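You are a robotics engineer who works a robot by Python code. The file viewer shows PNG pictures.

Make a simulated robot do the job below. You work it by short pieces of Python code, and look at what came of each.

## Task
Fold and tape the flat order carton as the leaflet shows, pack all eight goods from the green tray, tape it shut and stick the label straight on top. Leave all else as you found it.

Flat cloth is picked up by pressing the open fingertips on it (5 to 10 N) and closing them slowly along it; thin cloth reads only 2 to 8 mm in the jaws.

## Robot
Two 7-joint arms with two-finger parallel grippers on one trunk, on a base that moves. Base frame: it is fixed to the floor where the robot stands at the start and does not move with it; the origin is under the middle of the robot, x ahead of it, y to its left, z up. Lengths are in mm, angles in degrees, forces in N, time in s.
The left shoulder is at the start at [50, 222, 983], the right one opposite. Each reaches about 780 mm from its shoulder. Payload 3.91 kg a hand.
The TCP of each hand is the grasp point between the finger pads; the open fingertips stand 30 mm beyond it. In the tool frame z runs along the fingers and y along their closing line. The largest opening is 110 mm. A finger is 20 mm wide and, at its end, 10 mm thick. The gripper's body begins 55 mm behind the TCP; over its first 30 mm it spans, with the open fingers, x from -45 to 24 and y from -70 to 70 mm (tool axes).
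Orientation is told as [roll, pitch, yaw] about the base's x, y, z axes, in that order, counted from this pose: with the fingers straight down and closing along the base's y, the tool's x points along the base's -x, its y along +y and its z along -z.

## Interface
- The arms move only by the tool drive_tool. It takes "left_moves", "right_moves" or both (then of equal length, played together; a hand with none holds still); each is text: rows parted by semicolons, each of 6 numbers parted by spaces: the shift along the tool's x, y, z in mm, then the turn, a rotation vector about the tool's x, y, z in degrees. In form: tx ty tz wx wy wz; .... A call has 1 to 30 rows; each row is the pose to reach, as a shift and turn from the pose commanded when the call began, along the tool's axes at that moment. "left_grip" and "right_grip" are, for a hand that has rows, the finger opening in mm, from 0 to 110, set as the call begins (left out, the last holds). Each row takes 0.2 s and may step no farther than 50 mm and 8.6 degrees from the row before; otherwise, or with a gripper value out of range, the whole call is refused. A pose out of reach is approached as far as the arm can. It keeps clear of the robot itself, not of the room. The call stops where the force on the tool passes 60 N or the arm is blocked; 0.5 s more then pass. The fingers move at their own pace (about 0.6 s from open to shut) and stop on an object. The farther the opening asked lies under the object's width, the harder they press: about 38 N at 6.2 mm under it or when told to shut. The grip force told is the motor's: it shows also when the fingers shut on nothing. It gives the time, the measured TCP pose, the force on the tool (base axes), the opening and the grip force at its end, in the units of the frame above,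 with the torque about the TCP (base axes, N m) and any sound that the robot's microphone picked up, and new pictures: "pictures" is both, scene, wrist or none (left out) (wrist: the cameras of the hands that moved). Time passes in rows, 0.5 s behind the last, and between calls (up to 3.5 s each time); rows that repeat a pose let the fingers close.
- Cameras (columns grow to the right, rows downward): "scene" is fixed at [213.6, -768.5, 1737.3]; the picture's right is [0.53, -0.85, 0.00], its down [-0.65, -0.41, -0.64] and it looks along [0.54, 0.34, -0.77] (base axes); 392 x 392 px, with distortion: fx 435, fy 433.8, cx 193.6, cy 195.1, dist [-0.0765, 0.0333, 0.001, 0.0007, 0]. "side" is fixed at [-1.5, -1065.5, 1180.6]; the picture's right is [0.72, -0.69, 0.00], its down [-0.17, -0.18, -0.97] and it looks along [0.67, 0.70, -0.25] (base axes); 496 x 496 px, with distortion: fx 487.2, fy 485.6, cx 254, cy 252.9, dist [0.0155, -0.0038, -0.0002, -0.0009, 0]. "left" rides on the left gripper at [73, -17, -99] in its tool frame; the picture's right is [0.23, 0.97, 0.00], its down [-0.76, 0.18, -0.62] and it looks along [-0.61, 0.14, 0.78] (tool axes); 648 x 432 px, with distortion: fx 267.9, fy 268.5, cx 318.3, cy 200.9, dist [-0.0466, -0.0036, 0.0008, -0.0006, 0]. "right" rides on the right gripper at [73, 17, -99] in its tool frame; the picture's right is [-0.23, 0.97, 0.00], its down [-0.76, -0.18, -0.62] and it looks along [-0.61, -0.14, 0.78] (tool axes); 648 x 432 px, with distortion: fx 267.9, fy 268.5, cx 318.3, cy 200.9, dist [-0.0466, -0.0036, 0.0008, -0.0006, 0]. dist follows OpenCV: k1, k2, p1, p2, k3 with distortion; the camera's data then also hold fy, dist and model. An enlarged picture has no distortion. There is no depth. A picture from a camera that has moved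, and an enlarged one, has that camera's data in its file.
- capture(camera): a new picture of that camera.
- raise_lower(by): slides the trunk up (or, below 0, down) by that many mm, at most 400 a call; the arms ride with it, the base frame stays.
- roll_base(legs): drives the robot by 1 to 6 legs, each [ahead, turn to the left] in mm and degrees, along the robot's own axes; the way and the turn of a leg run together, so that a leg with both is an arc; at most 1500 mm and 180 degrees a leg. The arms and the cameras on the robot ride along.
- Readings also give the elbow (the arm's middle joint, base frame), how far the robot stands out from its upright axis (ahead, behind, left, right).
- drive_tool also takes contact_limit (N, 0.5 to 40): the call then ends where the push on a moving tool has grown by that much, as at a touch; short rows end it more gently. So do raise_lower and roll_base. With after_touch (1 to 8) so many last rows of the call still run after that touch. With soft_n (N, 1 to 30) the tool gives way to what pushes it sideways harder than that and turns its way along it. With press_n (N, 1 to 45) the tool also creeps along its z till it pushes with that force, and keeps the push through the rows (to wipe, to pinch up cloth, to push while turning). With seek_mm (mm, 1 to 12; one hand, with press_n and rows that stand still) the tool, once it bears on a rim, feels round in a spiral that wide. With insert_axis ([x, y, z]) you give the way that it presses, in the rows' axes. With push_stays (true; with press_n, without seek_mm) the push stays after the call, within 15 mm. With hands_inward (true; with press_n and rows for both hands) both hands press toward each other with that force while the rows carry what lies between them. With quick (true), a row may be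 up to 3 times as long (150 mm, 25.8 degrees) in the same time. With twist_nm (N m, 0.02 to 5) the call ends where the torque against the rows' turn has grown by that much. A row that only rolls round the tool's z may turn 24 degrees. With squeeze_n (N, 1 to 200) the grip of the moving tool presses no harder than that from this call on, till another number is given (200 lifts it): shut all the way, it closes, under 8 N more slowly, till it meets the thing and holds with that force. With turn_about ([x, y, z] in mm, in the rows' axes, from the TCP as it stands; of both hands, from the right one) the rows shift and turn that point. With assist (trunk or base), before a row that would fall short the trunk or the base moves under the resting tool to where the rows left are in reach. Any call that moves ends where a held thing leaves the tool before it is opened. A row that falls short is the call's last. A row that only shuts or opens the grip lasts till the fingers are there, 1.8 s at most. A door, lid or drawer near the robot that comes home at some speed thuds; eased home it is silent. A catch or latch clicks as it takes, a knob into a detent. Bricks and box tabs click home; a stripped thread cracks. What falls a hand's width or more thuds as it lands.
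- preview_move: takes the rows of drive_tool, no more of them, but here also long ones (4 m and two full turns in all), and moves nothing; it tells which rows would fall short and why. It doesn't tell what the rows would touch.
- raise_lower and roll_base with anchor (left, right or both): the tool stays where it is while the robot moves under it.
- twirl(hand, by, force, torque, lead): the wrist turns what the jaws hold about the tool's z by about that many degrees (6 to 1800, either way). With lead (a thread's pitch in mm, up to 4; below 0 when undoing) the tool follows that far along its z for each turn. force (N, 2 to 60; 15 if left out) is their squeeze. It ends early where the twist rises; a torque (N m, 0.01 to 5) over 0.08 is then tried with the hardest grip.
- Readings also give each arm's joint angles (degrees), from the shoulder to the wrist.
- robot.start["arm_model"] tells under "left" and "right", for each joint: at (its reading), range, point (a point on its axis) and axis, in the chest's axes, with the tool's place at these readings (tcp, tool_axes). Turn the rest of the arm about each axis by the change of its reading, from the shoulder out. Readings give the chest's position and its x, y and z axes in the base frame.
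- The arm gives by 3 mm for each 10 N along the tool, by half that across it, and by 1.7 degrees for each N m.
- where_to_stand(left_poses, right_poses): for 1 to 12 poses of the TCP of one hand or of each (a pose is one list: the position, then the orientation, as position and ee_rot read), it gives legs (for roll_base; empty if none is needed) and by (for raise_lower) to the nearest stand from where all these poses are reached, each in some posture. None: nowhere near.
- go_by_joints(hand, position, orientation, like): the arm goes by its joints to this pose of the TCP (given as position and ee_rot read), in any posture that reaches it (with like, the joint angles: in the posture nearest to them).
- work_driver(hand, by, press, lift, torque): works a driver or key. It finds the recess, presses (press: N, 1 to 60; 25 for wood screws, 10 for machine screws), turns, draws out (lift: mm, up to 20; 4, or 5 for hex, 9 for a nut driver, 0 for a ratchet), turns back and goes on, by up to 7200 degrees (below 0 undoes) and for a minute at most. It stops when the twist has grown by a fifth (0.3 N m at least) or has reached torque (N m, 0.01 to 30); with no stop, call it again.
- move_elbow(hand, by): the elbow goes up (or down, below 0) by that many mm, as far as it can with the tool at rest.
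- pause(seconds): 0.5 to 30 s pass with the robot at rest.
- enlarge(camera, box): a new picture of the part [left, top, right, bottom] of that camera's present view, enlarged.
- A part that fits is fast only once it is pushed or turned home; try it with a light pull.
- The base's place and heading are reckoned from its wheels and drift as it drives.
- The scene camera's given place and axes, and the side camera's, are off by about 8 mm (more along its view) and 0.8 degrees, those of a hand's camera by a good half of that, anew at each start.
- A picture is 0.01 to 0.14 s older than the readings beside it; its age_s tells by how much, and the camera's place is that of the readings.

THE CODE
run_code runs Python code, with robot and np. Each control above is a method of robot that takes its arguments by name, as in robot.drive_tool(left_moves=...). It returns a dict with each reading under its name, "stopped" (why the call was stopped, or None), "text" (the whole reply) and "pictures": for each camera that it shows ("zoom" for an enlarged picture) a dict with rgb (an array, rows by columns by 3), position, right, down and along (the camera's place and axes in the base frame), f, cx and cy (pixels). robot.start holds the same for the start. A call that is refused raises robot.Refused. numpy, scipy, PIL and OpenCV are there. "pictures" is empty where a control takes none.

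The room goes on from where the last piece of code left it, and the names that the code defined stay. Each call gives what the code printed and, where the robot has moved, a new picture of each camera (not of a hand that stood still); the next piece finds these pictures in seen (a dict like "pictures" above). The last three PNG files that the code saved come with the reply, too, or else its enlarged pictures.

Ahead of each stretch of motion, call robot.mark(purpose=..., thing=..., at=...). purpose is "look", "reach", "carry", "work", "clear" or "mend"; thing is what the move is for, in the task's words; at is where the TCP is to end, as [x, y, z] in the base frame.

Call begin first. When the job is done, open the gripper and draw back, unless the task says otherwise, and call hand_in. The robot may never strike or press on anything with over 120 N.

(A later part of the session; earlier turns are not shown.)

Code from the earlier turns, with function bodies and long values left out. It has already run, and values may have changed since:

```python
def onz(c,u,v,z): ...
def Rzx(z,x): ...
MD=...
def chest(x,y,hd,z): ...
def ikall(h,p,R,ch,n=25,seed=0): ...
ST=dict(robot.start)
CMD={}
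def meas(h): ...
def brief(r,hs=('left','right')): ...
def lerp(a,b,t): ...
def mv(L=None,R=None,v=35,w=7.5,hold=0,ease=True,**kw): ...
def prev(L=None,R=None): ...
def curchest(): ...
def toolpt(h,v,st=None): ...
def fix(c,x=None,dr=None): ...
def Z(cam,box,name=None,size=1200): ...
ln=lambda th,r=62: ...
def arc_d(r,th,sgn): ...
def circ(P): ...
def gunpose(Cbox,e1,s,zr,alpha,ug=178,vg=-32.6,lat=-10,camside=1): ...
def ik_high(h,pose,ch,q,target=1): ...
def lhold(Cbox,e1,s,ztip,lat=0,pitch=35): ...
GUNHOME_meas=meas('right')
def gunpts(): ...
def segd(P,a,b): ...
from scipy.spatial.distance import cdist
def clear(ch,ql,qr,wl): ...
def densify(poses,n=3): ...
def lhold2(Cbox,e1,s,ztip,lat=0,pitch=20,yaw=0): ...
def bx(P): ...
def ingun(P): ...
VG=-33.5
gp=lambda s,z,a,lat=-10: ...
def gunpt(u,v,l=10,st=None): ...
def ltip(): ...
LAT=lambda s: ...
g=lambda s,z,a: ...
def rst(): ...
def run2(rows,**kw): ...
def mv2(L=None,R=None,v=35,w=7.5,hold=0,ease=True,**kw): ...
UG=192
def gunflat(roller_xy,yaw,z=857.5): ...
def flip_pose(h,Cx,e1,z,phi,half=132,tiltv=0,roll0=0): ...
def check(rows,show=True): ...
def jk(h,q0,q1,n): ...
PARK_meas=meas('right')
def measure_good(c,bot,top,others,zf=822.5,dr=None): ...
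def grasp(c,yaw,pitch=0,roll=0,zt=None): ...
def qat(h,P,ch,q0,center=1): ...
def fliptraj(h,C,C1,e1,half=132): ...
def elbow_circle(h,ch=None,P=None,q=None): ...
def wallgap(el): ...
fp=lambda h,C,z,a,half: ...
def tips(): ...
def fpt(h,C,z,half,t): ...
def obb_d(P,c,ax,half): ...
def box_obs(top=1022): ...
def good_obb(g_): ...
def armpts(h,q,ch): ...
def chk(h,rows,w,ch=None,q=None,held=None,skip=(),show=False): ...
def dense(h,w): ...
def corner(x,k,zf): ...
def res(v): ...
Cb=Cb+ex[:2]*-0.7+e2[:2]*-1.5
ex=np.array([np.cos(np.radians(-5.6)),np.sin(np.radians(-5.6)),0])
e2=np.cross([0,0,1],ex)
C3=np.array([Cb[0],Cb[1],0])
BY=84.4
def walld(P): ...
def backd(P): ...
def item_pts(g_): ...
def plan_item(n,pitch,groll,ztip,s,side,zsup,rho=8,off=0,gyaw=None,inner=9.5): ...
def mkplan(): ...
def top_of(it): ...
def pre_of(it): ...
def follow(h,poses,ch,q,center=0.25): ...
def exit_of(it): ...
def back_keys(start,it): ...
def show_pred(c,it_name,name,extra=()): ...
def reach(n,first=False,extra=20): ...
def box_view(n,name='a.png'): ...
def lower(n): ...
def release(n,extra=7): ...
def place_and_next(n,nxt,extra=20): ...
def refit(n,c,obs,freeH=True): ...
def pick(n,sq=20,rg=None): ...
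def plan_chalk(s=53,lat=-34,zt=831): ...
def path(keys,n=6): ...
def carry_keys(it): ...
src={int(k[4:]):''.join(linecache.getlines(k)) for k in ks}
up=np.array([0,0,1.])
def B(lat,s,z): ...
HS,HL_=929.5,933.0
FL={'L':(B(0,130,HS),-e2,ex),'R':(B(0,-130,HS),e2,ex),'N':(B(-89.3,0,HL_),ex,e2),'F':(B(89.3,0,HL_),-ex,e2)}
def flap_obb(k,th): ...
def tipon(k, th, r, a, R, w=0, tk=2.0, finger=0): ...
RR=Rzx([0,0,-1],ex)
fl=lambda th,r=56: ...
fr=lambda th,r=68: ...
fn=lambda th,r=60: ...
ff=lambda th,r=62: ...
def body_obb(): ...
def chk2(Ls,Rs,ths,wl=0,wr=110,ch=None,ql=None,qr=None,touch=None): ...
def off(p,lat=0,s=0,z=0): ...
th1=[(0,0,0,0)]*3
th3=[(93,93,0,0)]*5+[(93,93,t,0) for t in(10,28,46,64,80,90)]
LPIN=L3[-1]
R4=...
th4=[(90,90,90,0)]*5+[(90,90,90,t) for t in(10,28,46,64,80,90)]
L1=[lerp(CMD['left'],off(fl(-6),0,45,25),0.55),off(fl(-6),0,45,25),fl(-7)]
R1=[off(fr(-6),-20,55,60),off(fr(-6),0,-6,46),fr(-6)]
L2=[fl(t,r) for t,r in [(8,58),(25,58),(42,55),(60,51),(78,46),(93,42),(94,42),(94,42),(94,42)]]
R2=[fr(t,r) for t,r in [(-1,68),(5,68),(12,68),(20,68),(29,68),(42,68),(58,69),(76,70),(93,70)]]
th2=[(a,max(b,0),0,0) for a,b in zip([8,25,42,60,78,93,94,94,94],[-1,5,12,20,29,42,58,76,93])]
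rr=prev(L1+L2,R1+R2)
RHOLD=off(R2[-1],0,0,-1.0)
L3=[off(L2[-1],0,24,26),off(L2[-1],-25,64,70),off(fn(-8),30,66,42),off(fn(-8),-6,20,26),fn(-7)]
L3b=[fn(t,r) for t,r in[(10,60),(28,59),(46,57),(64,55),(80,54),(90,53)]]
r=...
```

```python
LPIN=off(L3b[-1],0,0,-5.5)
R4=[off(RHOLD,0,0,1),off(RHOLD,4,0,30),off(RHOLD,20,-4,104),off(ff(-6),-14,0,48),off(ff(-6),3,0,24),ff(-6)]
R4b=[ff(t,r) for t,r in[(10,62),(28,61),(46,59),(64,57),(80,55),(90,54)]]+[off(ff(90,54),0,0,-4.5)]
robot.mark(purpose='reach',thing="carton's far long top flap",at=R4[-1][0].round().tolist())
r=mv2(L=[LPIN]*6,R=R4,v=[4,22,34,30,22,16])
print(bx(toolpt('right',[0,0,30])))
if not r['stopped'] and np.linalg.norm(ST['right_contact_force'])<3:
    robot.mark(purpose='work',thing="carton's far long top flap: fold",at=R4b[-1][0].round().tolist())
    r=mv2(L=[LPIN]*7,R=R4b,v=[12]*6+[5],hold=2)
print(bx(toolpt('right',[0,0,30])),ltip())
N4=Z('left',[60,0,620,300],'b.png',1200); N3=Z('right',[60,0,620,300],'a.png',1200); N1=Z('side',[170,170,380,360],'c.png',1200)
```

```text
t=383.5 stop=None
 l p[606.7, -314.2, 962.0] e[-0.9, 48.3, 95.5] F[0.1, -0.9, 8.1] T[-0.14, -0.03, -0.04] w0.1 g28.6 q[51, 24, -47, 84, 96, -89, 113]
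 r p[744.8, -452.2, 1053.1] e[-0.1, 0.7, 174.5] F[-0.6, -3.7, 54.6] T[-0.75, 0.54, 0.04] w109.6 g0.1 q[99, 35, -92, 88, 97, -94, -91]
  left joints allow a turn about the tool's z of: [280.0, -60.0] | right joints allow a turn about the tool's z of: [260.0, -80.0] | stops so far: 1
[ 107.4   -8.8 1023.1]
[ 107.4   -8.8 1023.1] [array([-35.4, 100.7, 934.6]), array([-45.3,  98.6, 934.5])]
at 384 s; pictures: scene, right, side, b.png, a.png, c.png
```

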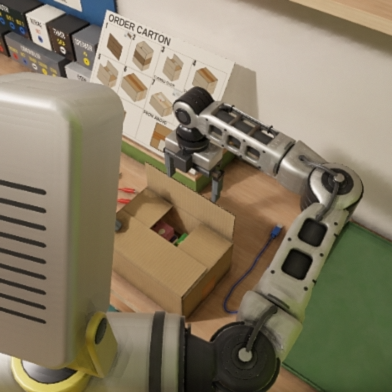

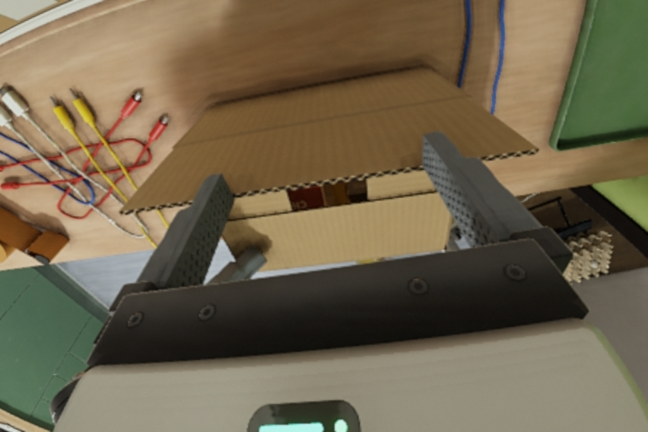

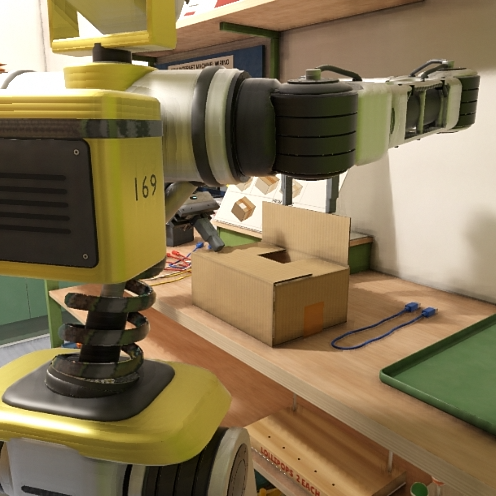

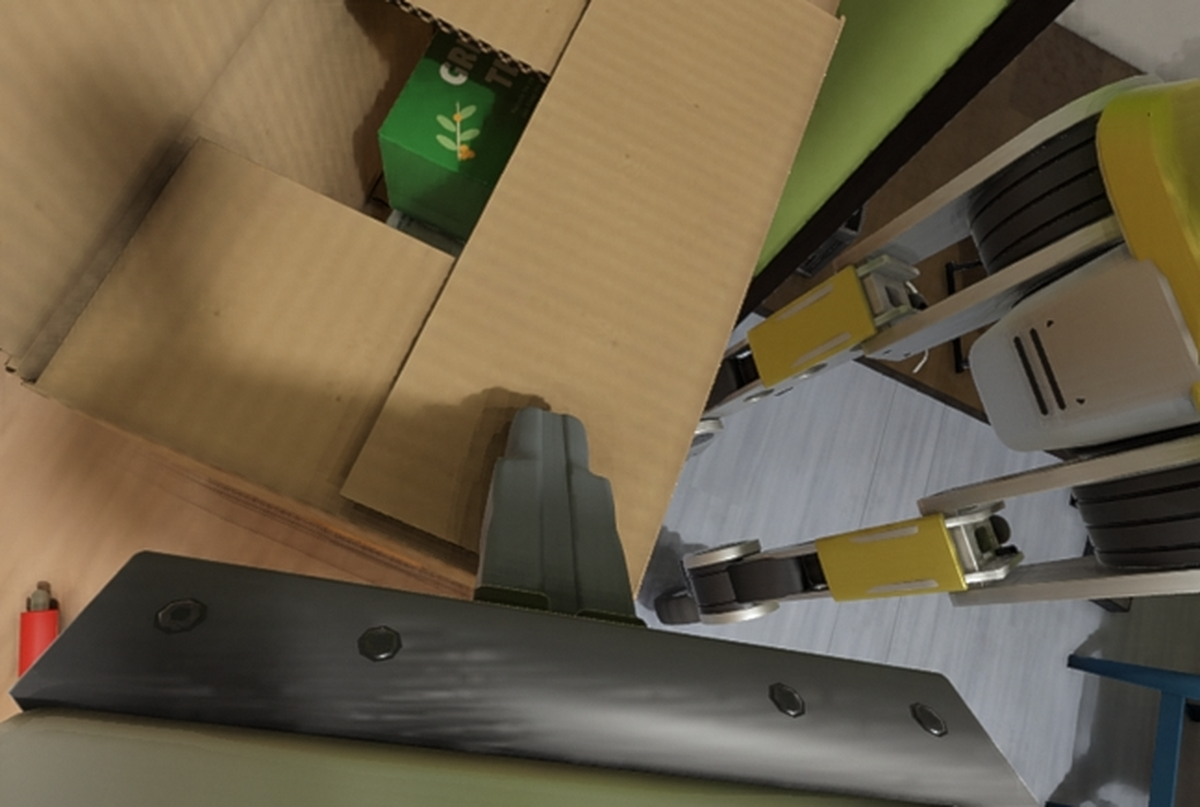

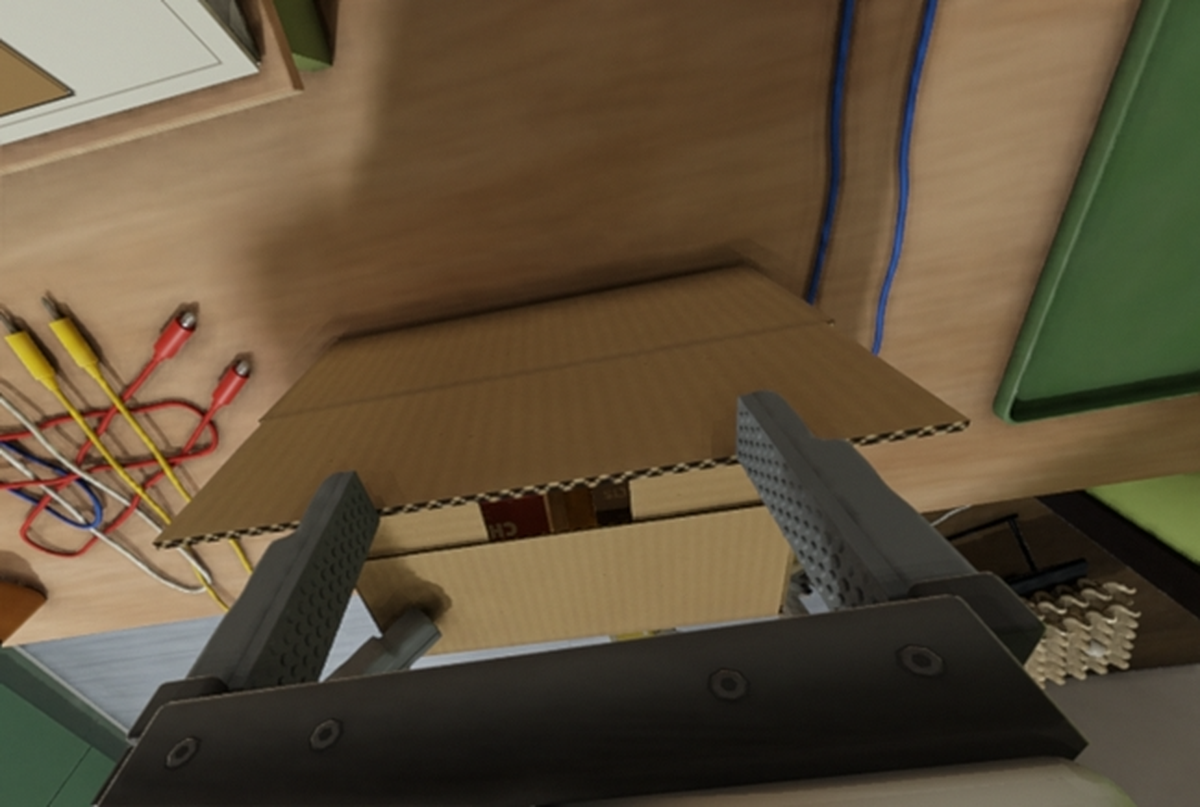

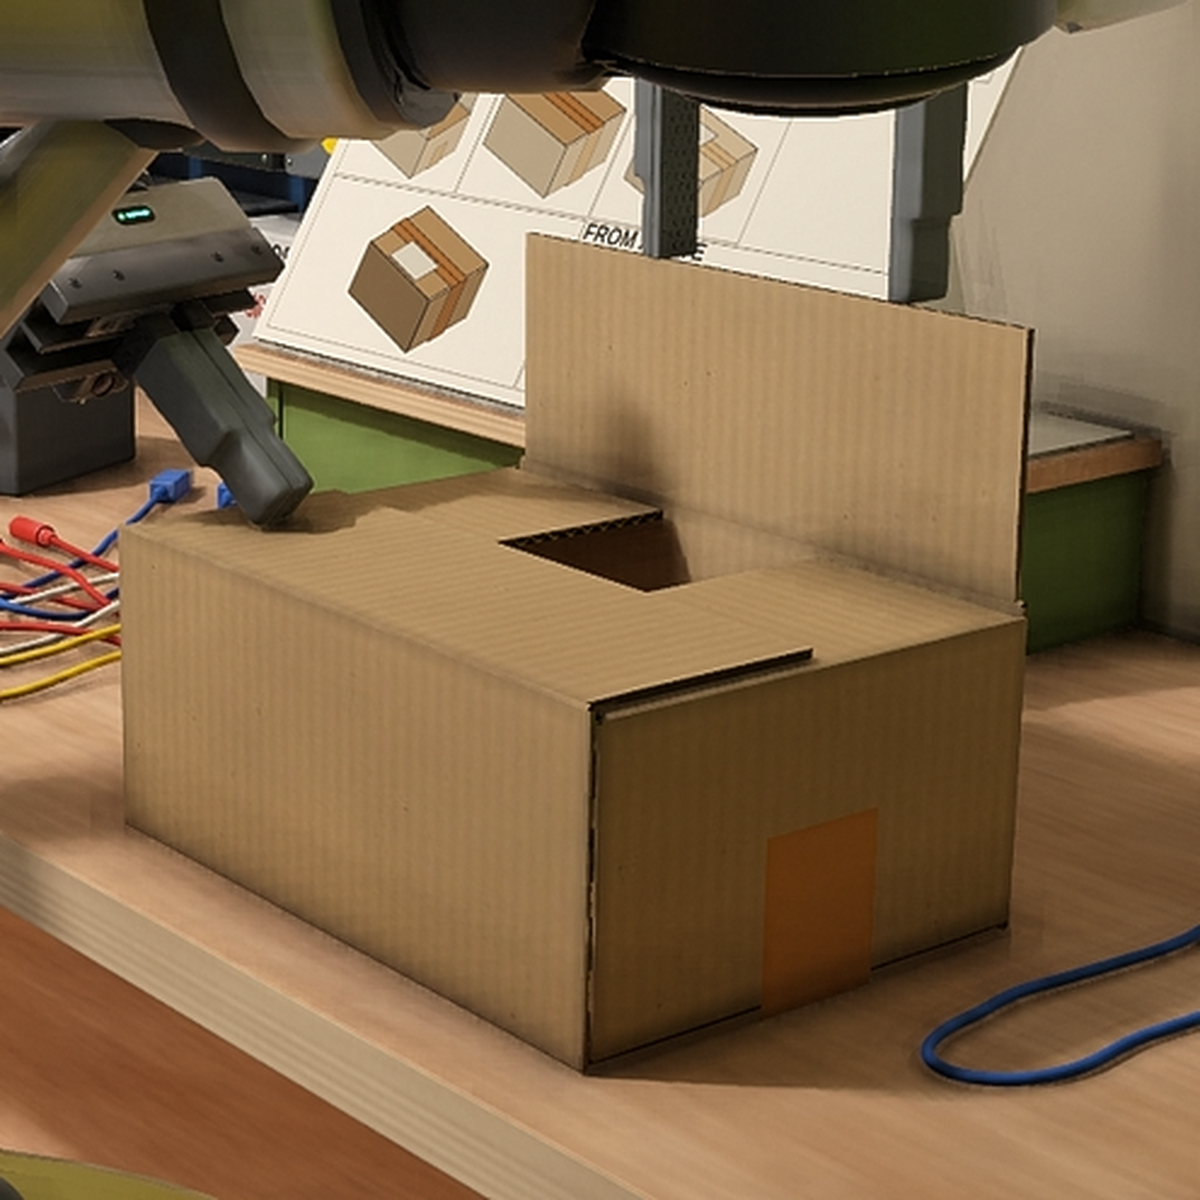

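```python
cc=fix(N3)
E=[bx(onz(cc,u,v,1022.5)) for u,v in[(155,544),(560,484),(968,423)]]; print(E)
print('hinge',[bx(onz(cc,u,v,932)) for u,v in[(260,421),(833,323)]],'foot',[bx(onz(cc,u,v,821)) for u,v in[(338,339),(738,267)]])
latE=max(e[0] for e in E)
p0=meas('right'); a=bx(p0[0])
tgt=lambda lat,z:(B(lat,-8,z+30),RR)
robot.mark(purpose='mend',thing="carton's far long top flap",at=tgt(latE+20,996)[0].round().tolist())
print(bx(CMD['right'][0]))
r=mv2(L=[LPIN]*3,R=[tgt(107.5,1022),tgt(109,1032),tgt(latE+20,1032)],v=[20,12,14],ease=False)
N3=Z('right',[60,0,620,300],'a.png',1200); cc=fix(N3); print(bx(toolpt('right',[0,0,30])))
```

```text
[array([ 101.5,  123.3, 1022.5]), array([  96.4,  -12.4, 1022.5]), array([  92.3, -127.8, 1022.5])]
hinge [array([102.4, 127.7, 932. ]), array([  92.4, -131.9,  932. ])] foot [array([104.5, 124. , 821. ]), array([  93.6, -127.2,  821. ])]
[ 107.7   -8.  1023.4]
t=385.5 stop=None
 l p[609.8, -313.0, 962.5] e[-0.5, 48.5, 95.6] F[-0.3, -0.1, 9.1] T[-0.14, -0.03, 0.01] w0.1 g28.9 q[51, 24, -47, 84, 97, -89, 113]
 r p[759.4, -453.0, 1061.5] e[0.2, 0.4, 174.4] F[0.2, 0.4, -0.5] T[-0.01, -0.02, -0.01] w109.6 g0.0 q[100, 34, -91, 85, 97, -96, -94]
  left joints allow a turn about the tool's z of: [280.0, -60.0] | right joints allow a turn about the tool's z of: [270.0, -70.0] | stops so far: 1
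[ 121.8   -8.4 1031.5]
at 385 s; pictures: scene, right, side, a.png
```

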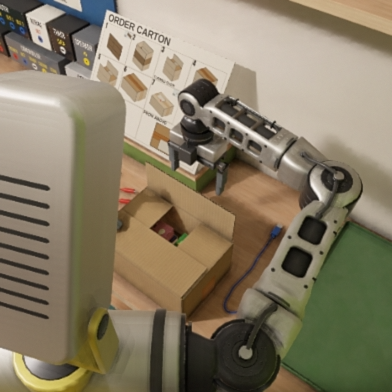

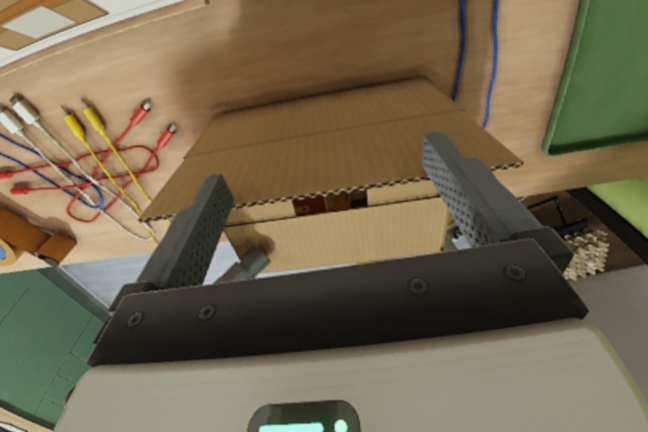

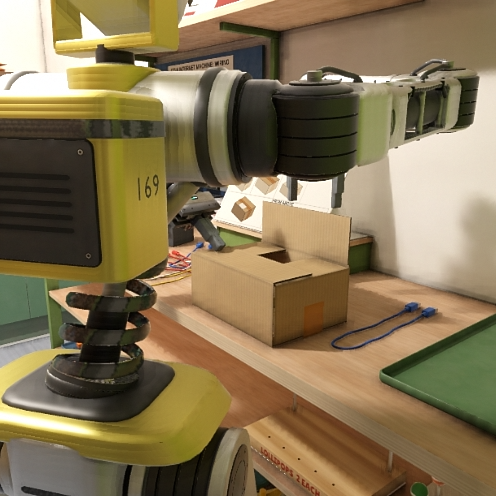

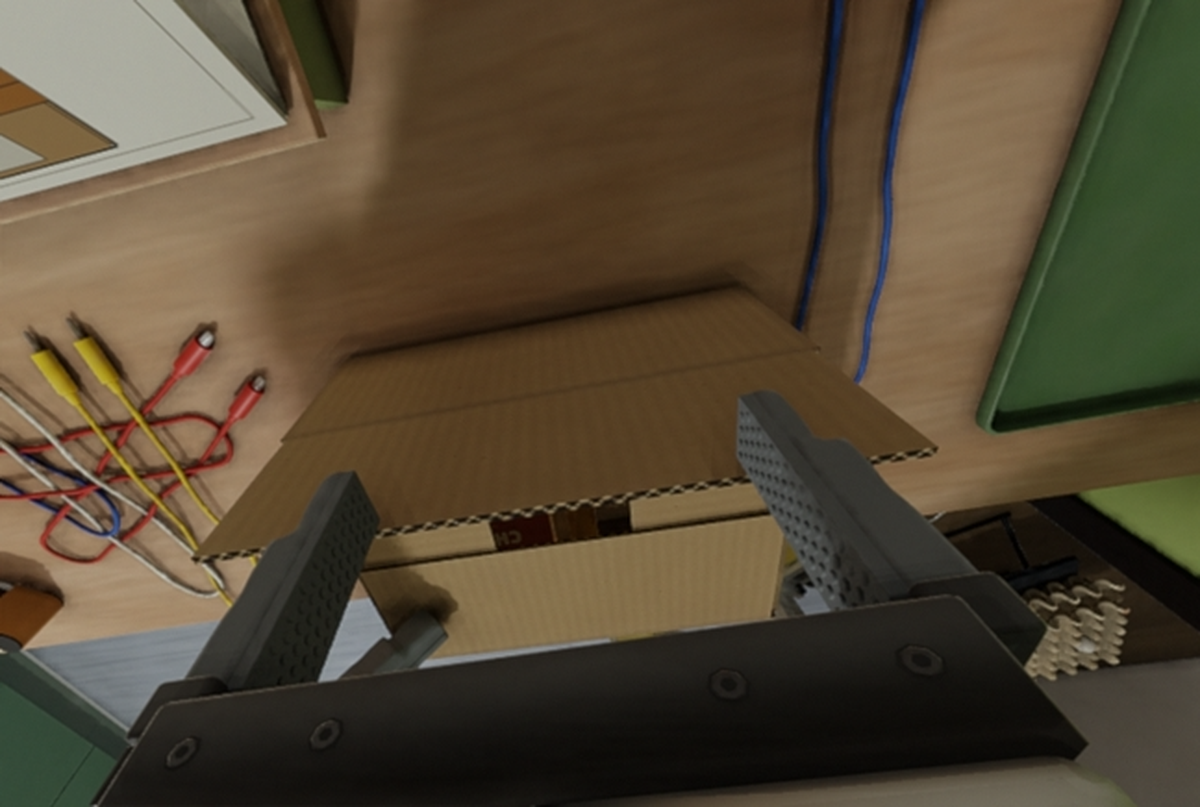

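```python
print([bx(onz(cc,u,v,1022.5)) for u,v in[(193,558),(937,451)]],[bx(onz(cc,u,v,932)) for u,v in[(281,441),(820,350)]])
def setbox(c,yaw):
    global Cb,C3,ex,e2,BY,FL
    Cb=np.array(c[:2],float); C3=np.r_[Cb,0]; ex=np.array([np.cos(np.radians(yaw)),np.sin(np.radians(yaw)),0]); e2=np.cross(up,ex); BY=yaw+90
    FL={'L':(B(0,130,HS),-e2,ex),'R':(B(0,-130,HS),e2,ex),'N':(B(-89.3,0,HL_),ex,e2),'F':(B(89.3,0,HL_),-ex,e2)}
setbox(B(6.6,-2,0),-7.7); RR=Rzx([0,0,-1],ex); print(Cb,ltip())
R4=[off(ff(-6),3,0,24),ff(-6)]
R4b=[ff(t,r) for t,r in[(10,62),(28,61),(46,59),(64,57),(80,55),(90,54)]]+[off(ff(90,54),0,0,-4.5)]
robot.mark(purpose='reach',thing="carton's far long top flap",at=R4[-1][0].round().tolist())
r=mv2(L=[LPIN]*2,R=R4,v=[12,14],ease=False,quiet=True)
if not r['stopped'] and np.linalg.norm(ST['right_contact_force'])<3:
    robot.mark(purpose='work',thing="carton's far long top flap: fold",at=R4b[-1][0].round().tolist())
    r=mv2(L=[LPIN]*7,R=R4b,v=[12]*6+[5],hold=2)
else: brief(r)
print(bx(toolpt('right',[0,0,30])),ltip())
N4=Z('left',[60,0,620,300],'b.png',1200); N3=Z('right',[60,0,620,300],'a.png',1200); N1=Z('side',[170,170,380,360],'c.png',1200)
```

```text
[array([ 103.8,  127. , 1022.5]), array([  93.7, -126.5, 1022.5])] [array([102.8, 131.7, 932. ]), array([  93.2, -130.3,  932. ])]
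[ 645.5 -435.6] [array([-43. , 102.5, 935.2]), array([-52.8, 100.1, 935.1])]
t=389.3 stop=None
 l p[609.3, -312.9, 962.5] e[-0.6, 48.6, 95.7] F[-0.3, -0.5, 10.2] T[-0.14, 0.01, 0.01] w0.1 g29.0 q[51, 24, -47, 84, 97, -89, 114]
 r p[677.4, -447.5, 965.0] e[0.0, 0.2, 172.2] F[-2.3, 2.5, 6.5] T[-0.02, 0.09, -0.13] w109.6 g0.1 q[91, 35, -96, 103, 90, -85, -74]
  left joints allow a turn about the tool's z of: [280.0, -60.0] | right joints allow a turn about the tool's z of: [240.0, -90.0] | stops so far: 1
[ 33.3  -7.6 935. ] [array([-43.4, 102.5, 935.2]), array([-53.2, 100.1, 935.1])]
at 389 s; pictures: scene, right, side, b.png, a.png, c.png
```

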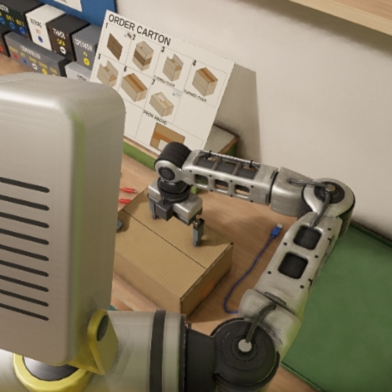

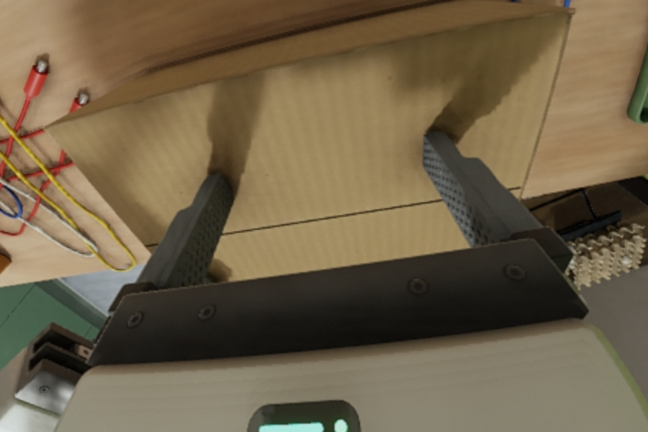

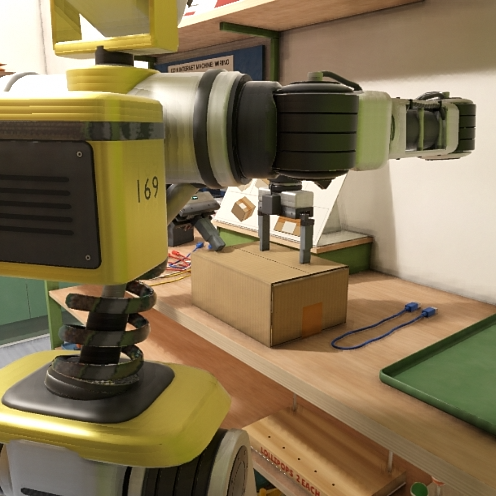

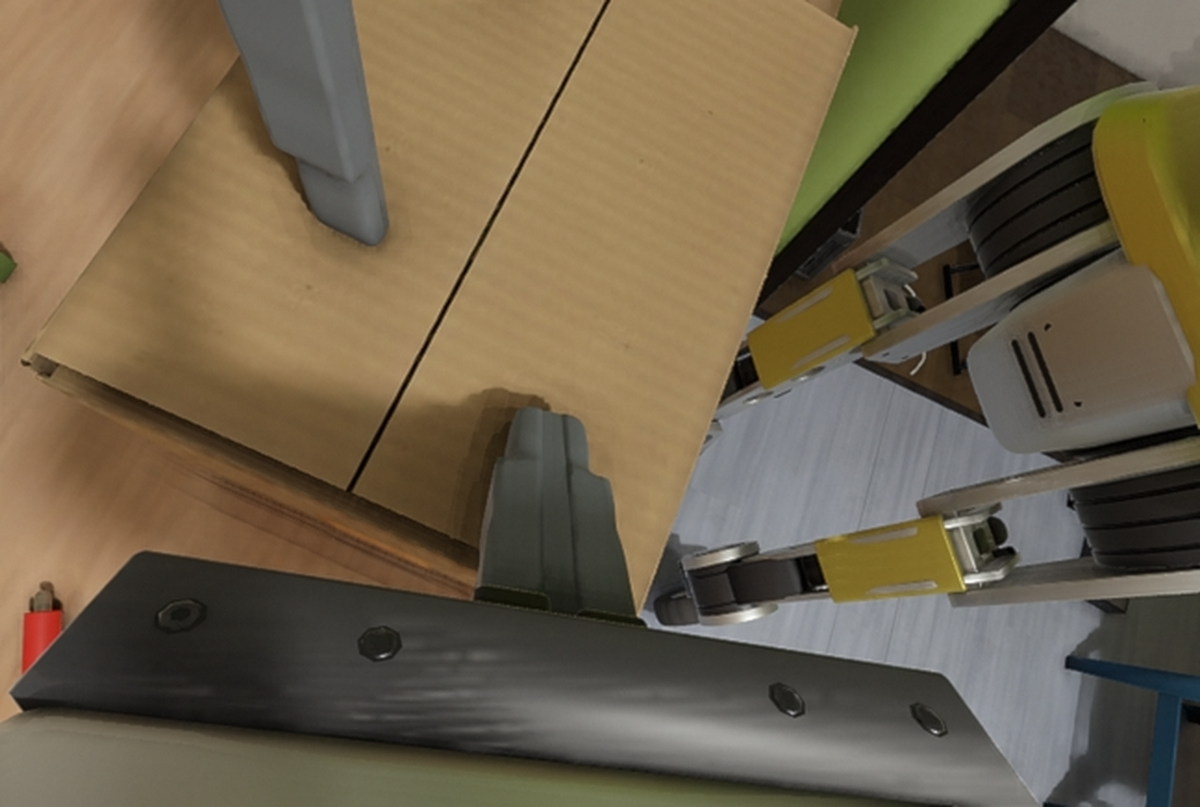

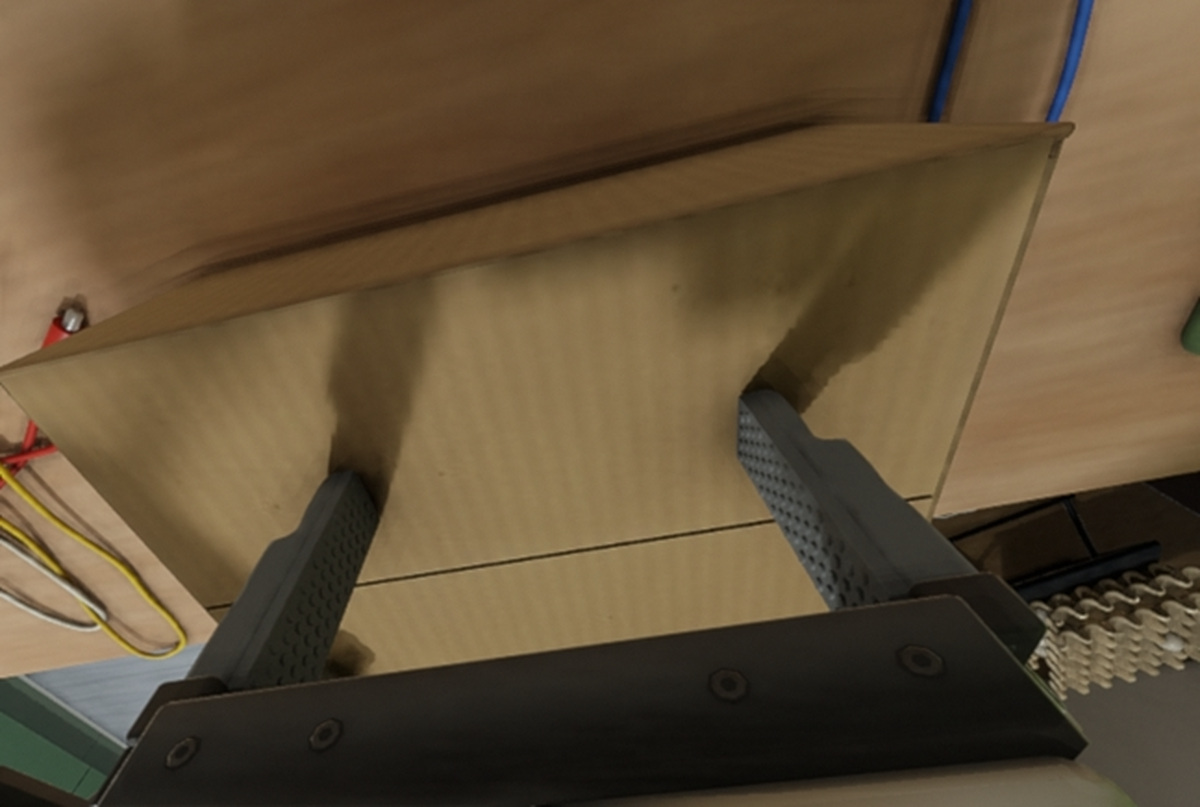

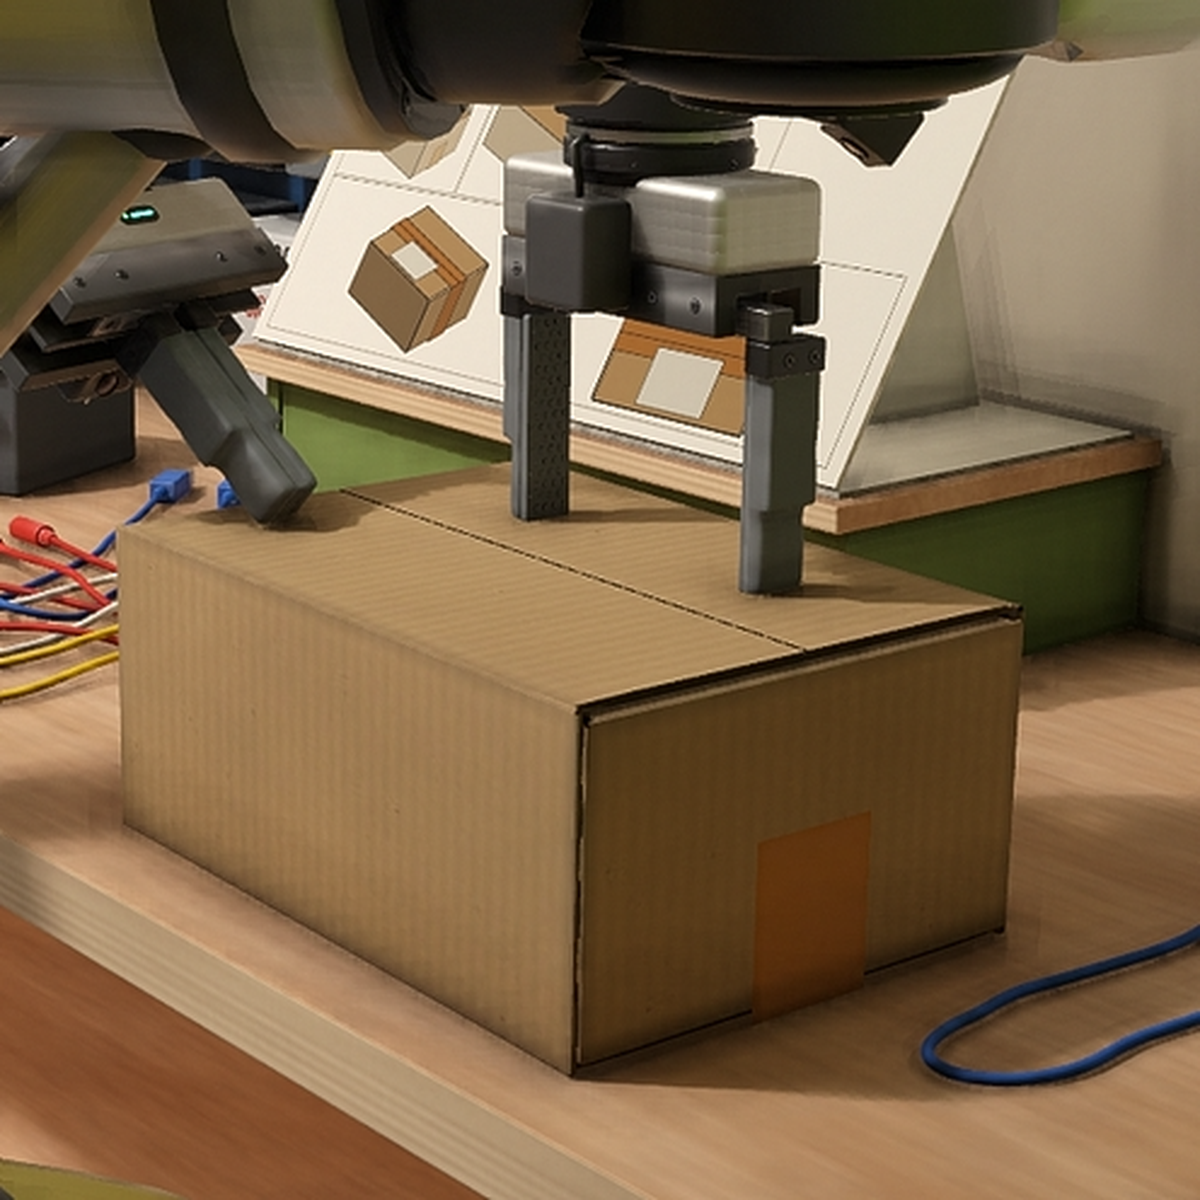

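```python
cr,cl=fix(N3),fix(N4); BOXPIC=dict(side=N1,left=N4,right=N3)
print('R seam',[bx(onz(cr,u,v,935)) for u,v in[(207,608),(560,553),(931,496)]],'far corners',[bx(onz(cr,u,v,935)) for u,v in[(0,372),(1058,138)]])
print('L seam',[bx(onz(cl,u,v,935)) for u,v in[(350,490),(606,2)]],'corners',[bx(onz(cl,u,v,935)) for u,v in[(36,355),(856,28),(643,600)]])
cs=fix(N1); print('side',[bx(onz(cs,u,v,935)) for u,v in[(577,708),(803,650),(1015,607),(340,490),(120,528)]])
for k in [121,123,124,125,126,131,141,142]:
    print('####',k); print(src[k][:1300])
```

```text
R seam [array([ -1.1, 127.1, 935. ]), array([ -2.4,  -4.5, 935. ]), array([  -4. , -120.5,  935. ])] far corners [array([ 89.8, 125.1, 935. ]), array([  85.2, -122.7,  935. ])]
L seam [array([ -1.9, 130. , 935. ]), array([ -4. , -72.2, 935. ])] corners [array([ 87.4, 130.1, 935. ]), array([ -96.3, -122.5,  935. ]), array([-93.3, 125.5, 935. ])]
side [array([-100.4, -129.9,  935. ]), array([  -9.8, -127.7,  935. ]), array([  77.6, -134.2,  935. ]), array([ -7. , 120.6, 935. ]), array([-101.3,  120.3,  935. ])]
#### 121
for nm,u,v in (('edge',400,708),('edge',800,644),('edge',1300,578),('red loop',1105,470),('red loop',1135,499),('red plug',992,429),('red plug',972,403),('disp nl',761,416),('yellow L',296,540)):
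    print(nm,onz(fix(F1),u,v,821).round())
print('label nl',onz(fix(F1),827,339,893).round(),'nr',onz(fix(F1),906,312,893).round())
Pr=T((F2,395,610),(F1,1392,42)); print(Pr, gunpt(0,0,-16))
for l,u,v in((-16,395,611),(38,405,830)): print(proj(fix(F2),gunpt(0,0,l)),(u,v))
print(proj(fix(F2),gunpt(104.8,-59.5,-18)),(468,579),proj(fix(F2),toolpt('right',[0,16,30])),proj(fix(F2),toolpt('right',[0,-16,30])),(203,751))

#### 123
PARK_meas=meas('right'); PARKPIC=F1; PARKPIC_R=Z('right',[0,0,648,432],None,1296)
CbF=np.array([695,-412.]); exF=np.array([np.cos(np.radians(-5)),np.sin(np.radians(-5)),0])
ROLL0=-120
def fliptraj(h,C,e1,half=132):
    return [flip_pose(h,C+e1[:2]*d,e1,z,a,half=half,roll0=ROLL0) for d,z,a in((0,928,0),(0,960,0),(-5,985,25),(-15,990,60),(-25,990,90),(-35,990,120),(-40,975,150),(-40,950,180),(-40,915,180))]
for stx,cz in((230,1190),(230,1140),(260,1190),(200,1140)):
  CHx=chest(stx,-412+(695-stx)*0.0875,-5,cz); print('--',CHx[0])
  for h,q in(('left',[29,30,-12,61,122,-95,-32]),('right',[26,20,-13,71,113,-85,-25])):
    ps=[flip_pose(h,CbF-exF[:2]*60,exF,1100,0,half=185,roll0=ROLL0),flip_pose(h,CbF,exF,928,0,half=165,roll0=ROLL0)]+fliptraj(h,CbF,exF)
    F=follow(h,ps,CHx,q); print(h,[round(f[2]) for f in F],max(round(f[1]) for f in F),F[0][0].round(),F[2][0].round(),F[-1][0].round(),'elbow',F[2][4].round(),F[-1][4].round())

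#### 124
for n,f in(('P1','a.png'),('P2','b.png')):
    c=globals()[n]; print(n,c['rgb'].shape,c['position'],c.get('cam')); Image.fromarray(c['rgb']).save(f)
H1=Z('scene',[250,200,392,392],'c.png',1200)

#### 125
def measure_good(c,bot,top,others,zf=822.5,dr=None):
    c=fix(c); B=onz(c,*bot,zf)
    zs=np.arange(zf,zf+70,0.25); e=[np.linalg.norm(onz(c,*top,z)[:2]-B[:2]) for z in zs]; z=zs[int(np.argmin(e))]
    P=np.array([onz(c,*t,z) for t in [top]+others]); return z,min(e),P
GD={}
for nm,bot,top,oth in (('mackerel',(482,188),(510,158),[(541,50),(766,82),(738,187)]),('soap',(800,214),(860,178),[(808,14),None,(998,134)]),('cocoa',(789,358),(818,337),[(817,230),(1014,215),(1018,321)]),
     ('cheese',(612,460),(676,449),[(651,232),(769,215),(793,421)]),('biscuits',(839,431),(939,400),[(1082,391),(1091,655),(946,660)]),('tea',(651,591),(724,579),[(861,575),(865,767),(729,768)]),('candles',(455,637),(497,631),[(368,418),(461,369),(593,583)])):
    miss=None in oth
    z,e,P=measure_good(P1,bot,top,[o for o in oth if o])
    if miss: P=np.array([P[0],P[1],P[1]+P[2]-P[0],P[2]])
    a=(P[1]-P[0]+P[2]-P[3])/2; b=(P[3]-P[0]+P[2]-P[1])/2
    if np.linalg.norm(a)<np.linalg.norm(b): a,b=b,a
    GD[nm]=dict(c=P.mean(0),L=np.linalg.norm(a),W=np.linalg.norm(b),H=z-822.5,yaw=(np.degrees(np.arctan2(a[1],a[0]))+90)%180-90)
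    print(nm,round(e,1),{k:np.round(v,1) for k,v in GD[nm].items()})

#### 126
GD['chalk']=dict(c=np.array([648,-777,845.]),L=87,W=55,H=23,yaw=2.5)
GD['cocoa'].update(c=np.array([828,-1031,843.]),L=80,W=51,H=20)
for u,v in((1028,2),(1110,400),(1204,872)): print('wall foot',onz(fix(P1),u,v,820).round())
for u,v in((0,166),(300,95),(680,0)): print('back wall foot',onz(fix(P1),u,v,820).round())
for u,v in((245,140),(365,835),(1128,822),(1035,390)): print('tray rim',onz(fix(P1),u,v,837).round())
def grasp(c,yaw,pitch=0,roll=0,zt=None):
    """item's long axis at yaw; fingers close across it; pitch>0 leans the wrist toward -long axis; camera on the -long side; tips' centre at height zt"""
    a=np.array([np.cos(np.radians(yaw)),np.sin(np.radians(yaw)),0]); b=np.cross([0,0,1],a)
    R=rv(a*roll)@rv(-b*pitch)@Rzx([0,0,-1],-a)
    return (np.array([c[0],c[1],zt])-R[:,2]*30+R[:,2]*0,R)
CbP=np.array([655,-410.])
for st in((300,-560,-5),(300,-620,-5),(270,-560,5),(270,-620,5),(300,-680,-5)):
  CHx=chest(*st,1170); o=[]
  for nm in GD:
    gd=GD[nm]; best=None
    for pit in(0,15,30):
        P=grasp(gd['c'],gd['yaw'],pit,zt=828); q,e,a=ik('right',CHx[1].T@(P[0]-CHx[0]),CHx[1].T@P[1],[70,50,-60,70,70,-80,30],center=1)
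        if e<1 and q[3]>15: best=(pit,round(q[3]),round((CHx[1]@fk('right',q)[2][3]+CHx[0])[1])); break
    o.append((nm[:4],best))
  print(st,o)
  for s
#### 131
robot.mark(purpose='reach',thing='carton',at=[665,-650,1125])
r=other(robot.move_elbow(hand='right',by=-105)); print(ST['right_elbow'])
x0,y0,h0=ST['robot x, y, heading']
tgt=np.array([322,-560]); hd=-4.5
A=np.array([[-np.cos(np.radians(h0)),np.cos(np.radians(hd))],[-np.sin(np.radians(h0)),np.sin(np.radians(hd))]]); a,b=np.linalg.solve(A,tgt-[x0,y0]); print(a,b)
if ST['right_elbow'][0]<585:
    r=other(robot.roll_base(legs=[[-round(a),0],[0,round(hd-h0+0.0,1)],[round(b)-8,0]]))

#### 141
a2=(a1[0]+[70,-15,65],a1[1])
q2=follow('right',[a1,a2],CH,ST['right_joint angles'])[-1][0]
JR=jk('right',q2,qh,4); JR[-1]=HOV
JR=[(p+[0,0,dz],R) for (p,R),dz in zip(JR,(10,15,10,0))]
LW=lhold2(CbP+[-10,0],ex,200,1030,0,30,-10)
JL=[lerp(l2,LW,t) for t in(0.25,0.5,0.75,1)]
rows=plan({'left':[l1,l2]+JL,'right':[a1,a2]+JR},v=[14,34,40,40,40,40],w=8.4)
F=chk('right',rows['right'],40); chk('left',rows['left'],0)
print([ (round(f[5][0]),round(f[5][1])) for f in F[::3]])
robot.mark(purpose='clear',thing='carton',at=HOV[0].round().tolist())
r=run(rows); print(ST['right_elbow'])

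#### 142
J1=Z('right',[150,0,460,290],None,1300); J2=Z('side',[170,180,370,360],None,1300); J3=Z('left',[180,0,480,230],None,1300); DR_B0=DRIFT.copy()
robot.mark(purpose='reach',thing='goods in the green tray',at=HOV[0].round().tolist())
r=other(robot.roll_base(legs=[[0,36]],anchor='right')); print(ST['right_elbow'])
at 389 s; pictures: none, as the robot has not moved
```

```python
setbox(B(-2.6,3,0),-8.3); print(Cb)
for k in [89,90,91,92,96,118]:
    print('####',k); print(src[k][:1100])
ZT=935.0
print(UG,VG,PARK_meas,GUNHOME_meas[0])
```

```text
[ 643.4 -432.2]
#### 89
A1=Z('side',[180,30,400,250],'a.png',1320)
A2=Z('scene',[20,50,140,170],'b.png',1200)
A3=Z('scene',[190,130,310,300],'c.png',1200)
#### 90
for v in ([10,10,30],[-10,10,30],[10,-10,30],[-10,-10,30]): print(v,proj(fix(A1),toolpt('left',v)),proj(fix(A2),toolpt('left',v)))
for v in ([-10,10.85,30],[-10,20.85,30],[-10,-10.85,30],[-10,-20.85,30]): print(v,proj(fix(A3),toolpt('right',v)))
A4=Z('side',[180,160,370,350],'a.png',1330)
A5=Z('left',[0,0,330,130],'b.png',1320)
A6=Z('scene',[70,130,250,310],'c.png',1260)

#### 91
DRIFT=fitdrift([(A1,252,711,toolpt('left',[10,10,30])),(A1,301,682,toolpt('left',[-10,-10,30])+[-1,1,0]),(A2,795,703,toolpt('left',[10,-10,30])),(A3,692,471,toolpt('right',[-10,-10.85,30])),(A3,733,497,toolpt('right',[-10,-20.85,30]))])
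for nm,c,u,v,l in(('roller',A1,712,860,-16),('roller',A1,712,860,-14),('hub
#### 92
UG=186; VG=-33.5; GP=gunpts()
Cb=np.array([680.7,-408.5]); ex=np.array([np.cos(np.radians(-6)),np.sin(np.radians(-6)),0]); e2=np.cross([0,0,1],ex)
for f in F1[1:]: print('L',f[0].round(),round(f[1],1),round(f
#### 96
for nm,o in (('seam L',[(B1,753,789),(B2,316,350),(B3,264,388)]),('seam R',[(B1,577,50),(B2,772,444)])):
    P=T(*o); P=P[0] if isinstance(P,tuple) else P; print(nm,bx(P),[bx(onz(fix(c),u,v,1023.5)) for c,u,v in o])
print('seam mid scene',bx(onz(fix(B3),638,615,1023.5)))
print('corners left cam: near-right',bx(onz(fix(B1),848,89,1022)),'near-left',bx(onz(fix(B1),1236,768,1021.3)))
print('roller',bx(gunpt(0,0,10)))
C3=np.array([Cb[0],Cb[1],0])
for u,v in((494,28),(626,45)): print('tape edge',bx(onplane(fix(B1),u,v,C3+e2*(-205),e2)))
p,R=meas('right')
print('roller face',bx(onplane(fix(B2),803,640,p+R[:,2]*-16,R[:,2])), 'hub',bx(T((B2,966,318),(B3,975,815))) if False else '')

#### 118
print('tail end',bx(onplane(fix(B1b),517,522,C3+e2*128.7,e2)),bx(onplane(fix(B1b),350,592,C3+e2*128.7,e2)))
k2=gp(168,1078,22,-60)
Rw=[k2,(np.array([640,-335,1282.]),lerp(k2,gp(0,0,5),0.8)[1]),(np.array([635,-460,1258.]),lerp(gp(0,0,5),CARRY,0.25)[1]),(np.array([612,-535,1180.]),lerp(gp(0,0,5),CARRY,0.6)[1]),CARRY]
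Lk=[lhold2(Cb,ex,105,1060,72,18,30),Lup,Lup,Lup,Lup]
rows=plan({'left':Lk,'right':Rw},v=[34,46,46,46,44],w=8); check(rows)

192 -33.5 (array([684.8, 264.1, 857.1]), array([[-0.1, -1. ,  0. ],
       [-1. ,  0.1, -0. ],
       [ 0. , -0. , -1. ]])) [873.8 433.7 857.5]
at 389 s; pictures: none, as the robot has not moved
```

```python
UG=186; GP=gunpts()
keysT=[(-170,885,0),(-140,883,0),(-136,930,0),(-127,943,0),(-10,943,2),(25,943,9),(55,943,21),(85,943,35),(108,943,47),(124,943,54),(138,943,58),(146,939.5,58),(149,932,58),(147,921,58),(145,889,58),(143,889,46),(140,889,34),(160,893,34),(175,907,33)]
LHa=lhold2(Cb,ex,95,ZT-11.5,0,18,15); LHb=lhold2(Cb,ex,95,ZT-11.5,66,18,30); L0=lhold2(Cb,ex,95,1015,0,18,15)
def evalstand(x,y,hd,cz,show=False):
    ch=chest(x,y,hd,cz)
    sl=[s for s in ikall('left',*L0,ch,n=14) if s[1][5]<0]; sr=[s for s in ikall('right',*gp(*keysT[0],-6.5),ch,n=14) if s[1][5]<0]
    if not sl or not sr: print((x,y,hd,cz),'none',len(sl),len(sr)); return
    Fl=follow('left',[L0]*2+[LHa]*3+[LHb]*3,ch,sl[0][1]); Fr=follow('right',[gp(*k,-6.5) for k in keysT],ch,sr[0][1])
    cl=[clear(ch,Fl[4][0] if k[0]<=-10 else Fl[-1][0],f[0],80 if k[0]<=-10 else 0) for k,f in zip(keysT,Fr)]
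    print((x,y,hd,cz),'L',Fl[4][0].round(),Fl[-1][0].round(),'m',round(min(f[2] for f in Fl)),'el',Fl[-1][4].round(),'| R m',round(min(f[2] for f in Fr)),'err',round(max(f[1] for f in Fr+Fl),1),'q4',round(min(f[0][3] for f in Fr)),round(max(f[0][3] for f in Fr)),{k:round(min(c[k] for c in cl)) for k in cl[0]})
    if show:
        for k,f in zip(keysT,Fr): print(k,f[0].round(),f[4].round())
    return Fl,Fr
for st in [(253,-113,-31.3,1102),(253,-113,-31.3,1150),(253,-113,-31.3,1185),(235,-113,-31.3,1150),(235,-140,-31.3,1150),(253,-90,-35,1150)]: evalstand(*st)
```

```text
(253, -113, -31.3, 1102) L [ 28.  19. -16. 103.  86. -76. 132.] [ 49.  19. -26.  68. 103. -88. 109.] m 25 el [651.  10. 929.] | R m 8 err 0.0 q4 107 131 {'gun_hand': 17, 'gun_fore': 11, 'gun_up': 92, 'hand_hand': 63, 'hand_fore': 23, 'fore_fore': 55}
(253, -113, -31.3, 1150) L [ 23.  17. -16.  99.  85. -75. 124.] [ 46.  17. -25.  63. 101. -88. 102.] m 25 el [639.   7. 962.] | R m 10 err 0.0 q4 103 131 {'gun_hand': 17, 'gun_fore': 8, 'gun_up': 70, 'hand_hand': 63, 'hand_fore': 12, 'fore_fore': 51}
(253, -113, -31.3, 1185) L [ 20.  15. -15.  95.  84. -74. 118.] [ 44.  16. -24.  58.  99. -88.  97.] m 25 el [631.   2. 990.] | R m 12 err 0.0 q4 99 130 {'gun_hand': 17, 'gun_fore': 1, 'gun_up': 52, 'hand_hand': 63, 'hand_fore': 4, 'fore_fore': 49}
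(235, -113, -31.3, 1150) L [ 25.  17. -15.  95.  86. -76. 122.] [ 49.  16. -25.  56. 101. -90.  99.] m 24 el [629.  -3. 975.] | R m 10 err 0.0 q4 99 127 {'gun_hand': 17, 'gun_fore': 1, 'gun_up': 61, 'hand_hand': 63, 'hand_fore': 3, 'fore_fore': 43}
(235, -140, -31.3, 1150) L [ 22.  21. -13.  98.  89. -76. 122.] [ 46.  21. -25.  61. 104. -90. 100.] m 23 el [628.  -5. 968.] | R m 5 err 0.0 q4 95 128 {'gun_hand': 17, 'gun_fore': 1, 'gun_up': 65, 'hand_hand': 63, 'hand_fore': 3, 'fore_fore': 29}
(253, -90, -35, 1150) L [ 22.  16. -13.  99.  82. -75. 125.] [ 44.  18. -22.  64.  99. -87. 104.] m 26 el [644.  11. 958.] | R m 12 err 0.0 q4 101 127 {'gun_hand': 17, 'gun_fore': 11, 'gun_up': 73, 'hand_hand': 63, 'hand_fore': 15, 'fore_fore': 61}
at 389 s; pictures: none, as the robot has not moved
```

```python
def evalshow(st,LHa,LHb):
    ch=chest(*st)
    Fl=follow('left',[L0]*2+[LHa]*3+[LHb]*3,ch,[25,17,-14,100,83,-75,128]); sr=[s for s in ikall('right',*gp(*keysT[0],-6.5),ch,n=14) if s[1][5]<0]
    Fr=follow('right',[gp(*k,-6.5) for k in keysT],ch,sr[0][1])
    print(st,'L',Fl[4][0].round(),bx(Fl[4][4]),Fl[-1][0].round(),bx(Fl[-1][4]))
    for k,f in zip(keysT,Fr):
        c=clear(ch,Fl[4][0] if k[0]<=-10 else Fl[-1][0],f[0],80 if k[0]<=-10 else 0)
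        print(k,f[0].round(),f[4].round(),[round(v) for v in c.values()])
evalshow((256,-95,-34,1115),LHa,LHb)
print(MD['right']['lim'])
```

```text
(256, -95, -34, 1115) L [ 27.  22. -19. 103.  87. -70. 132.] [-116.6  490.4  875.1] [ 47.  21. -26.  68. 104. -85. 109.] [-50.9 449.2 937.6]
(-170, 885, 0) [ 29.  33.  -5. 105.  57. -39. -13.] [ 200. -518.  905.] [236, 406, 601, 264, 407, 461]
(-140, 883, 0) [ 27.  30.  -6. 110.  50. -41.  -7.] [ 205. -505.  894.] [206, 376, 572, 237, 378, 435]
(-136, 930, 0) [ 34.  30.  -6. 111.  48. -48.  -2.] [ 227. -519.  912.] [202, 372, 568, 252, 381, 439]
(-127, 943, 0) [ 36.  29.  -7. 112.  46. -50.   0.] [ 235. -521.  917.] [193, 363, 559, 248, 376, 434]
(-10, 943, 2) [ 36.  17. -19. 126.  20. -61.  14.] [ 280. -478.  895.] [76, 244, 445, 147, 264, 334]
(25, 943, 9) [ 39.  13. -29. 129.   8. -66.  15.] [ 304. -463.  897.] [61, 215, 360, 164, 251, 339]
(55, 943, 21) [ 43.   8. -43. 129.  -5. -72.  13.] [ 334. -447.  907.] [35, 171, 314, 115, 200, 270]
(85, 943, 35) [ 47.   1. -57. 125. -17. -78.   9.] [ 365. -424.  919.] [22, 124, 249, 88, 148, 195]
(108, 943, 47) [ 49.  -4. -68. 119. -24. -81.   5.] [ 386. -402.  929.] [22, 81, 193, 89, 106, 136]
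(124, 943, 54) [ 51.  -8. -74. 114. -27. -83.   3.] [ 397. -385.  934.] [17, 56, 153, 83, 80, 101]
(138, 943, 58) [ 51. -11. -77. 111. -29. -84.   2.] [ 404. -370.  937.] [20, 38, 129, 88, 62, 77]
(146, 939.5, 58) [ 50. -12. -78. 109. -30. -84.   3.] [ 405. -363.  935.] [20, 32, 123, 91, 56, 69]
(149, 932, 58) [ 49. -12. -78. 109. -32. -83.   3.] [ 402. -361.  932.] [19, 26, 116, 90, 50, 65]
(147, 921, 58) [ 48. -11. -79. 109. -33. -82.   4.] [ 396. -363.  925.] [18, 22, 109, 83, 43, 66]
(145, 889, 58) [ 45.  -9. -82. 107. -37. -79.   7.] [ 381. -367.  910.] [18, 17, 87, 69, 26, 70]
(143, 889, 46) [ 43.  -6. -75. 113. -34. -77.  12.] [ 371. -379.  904.] [17, 38, 141, 63, 58, 100]
(140, 889, 34) [ 42.  -2. -68. 119. -29. -75.  17.] [ 359. -394.  898.] [19, 67, 182, 66, 91, 138]
(160, 893, 34) [ 42.  -6. -70. 116. -31. -77.  18.] [ 370. -380.  903.] [19, 56, 167, 72, 81, 118]
(175, 907, 33) [ 45.  -9. -69. 115. -30. -79.  18.] [ 383. -369.  912.] [17, 54, 164, 87, 82, 108]
[[ -66.  170.]
 [ -23.  147.]
 [-147.  147.]
 [   2.  144.]
 [-164.  164.]
 [-115.  115.]
 [-172.  172.]]
at 389 s; pictures: none, as the robot has not moved
```

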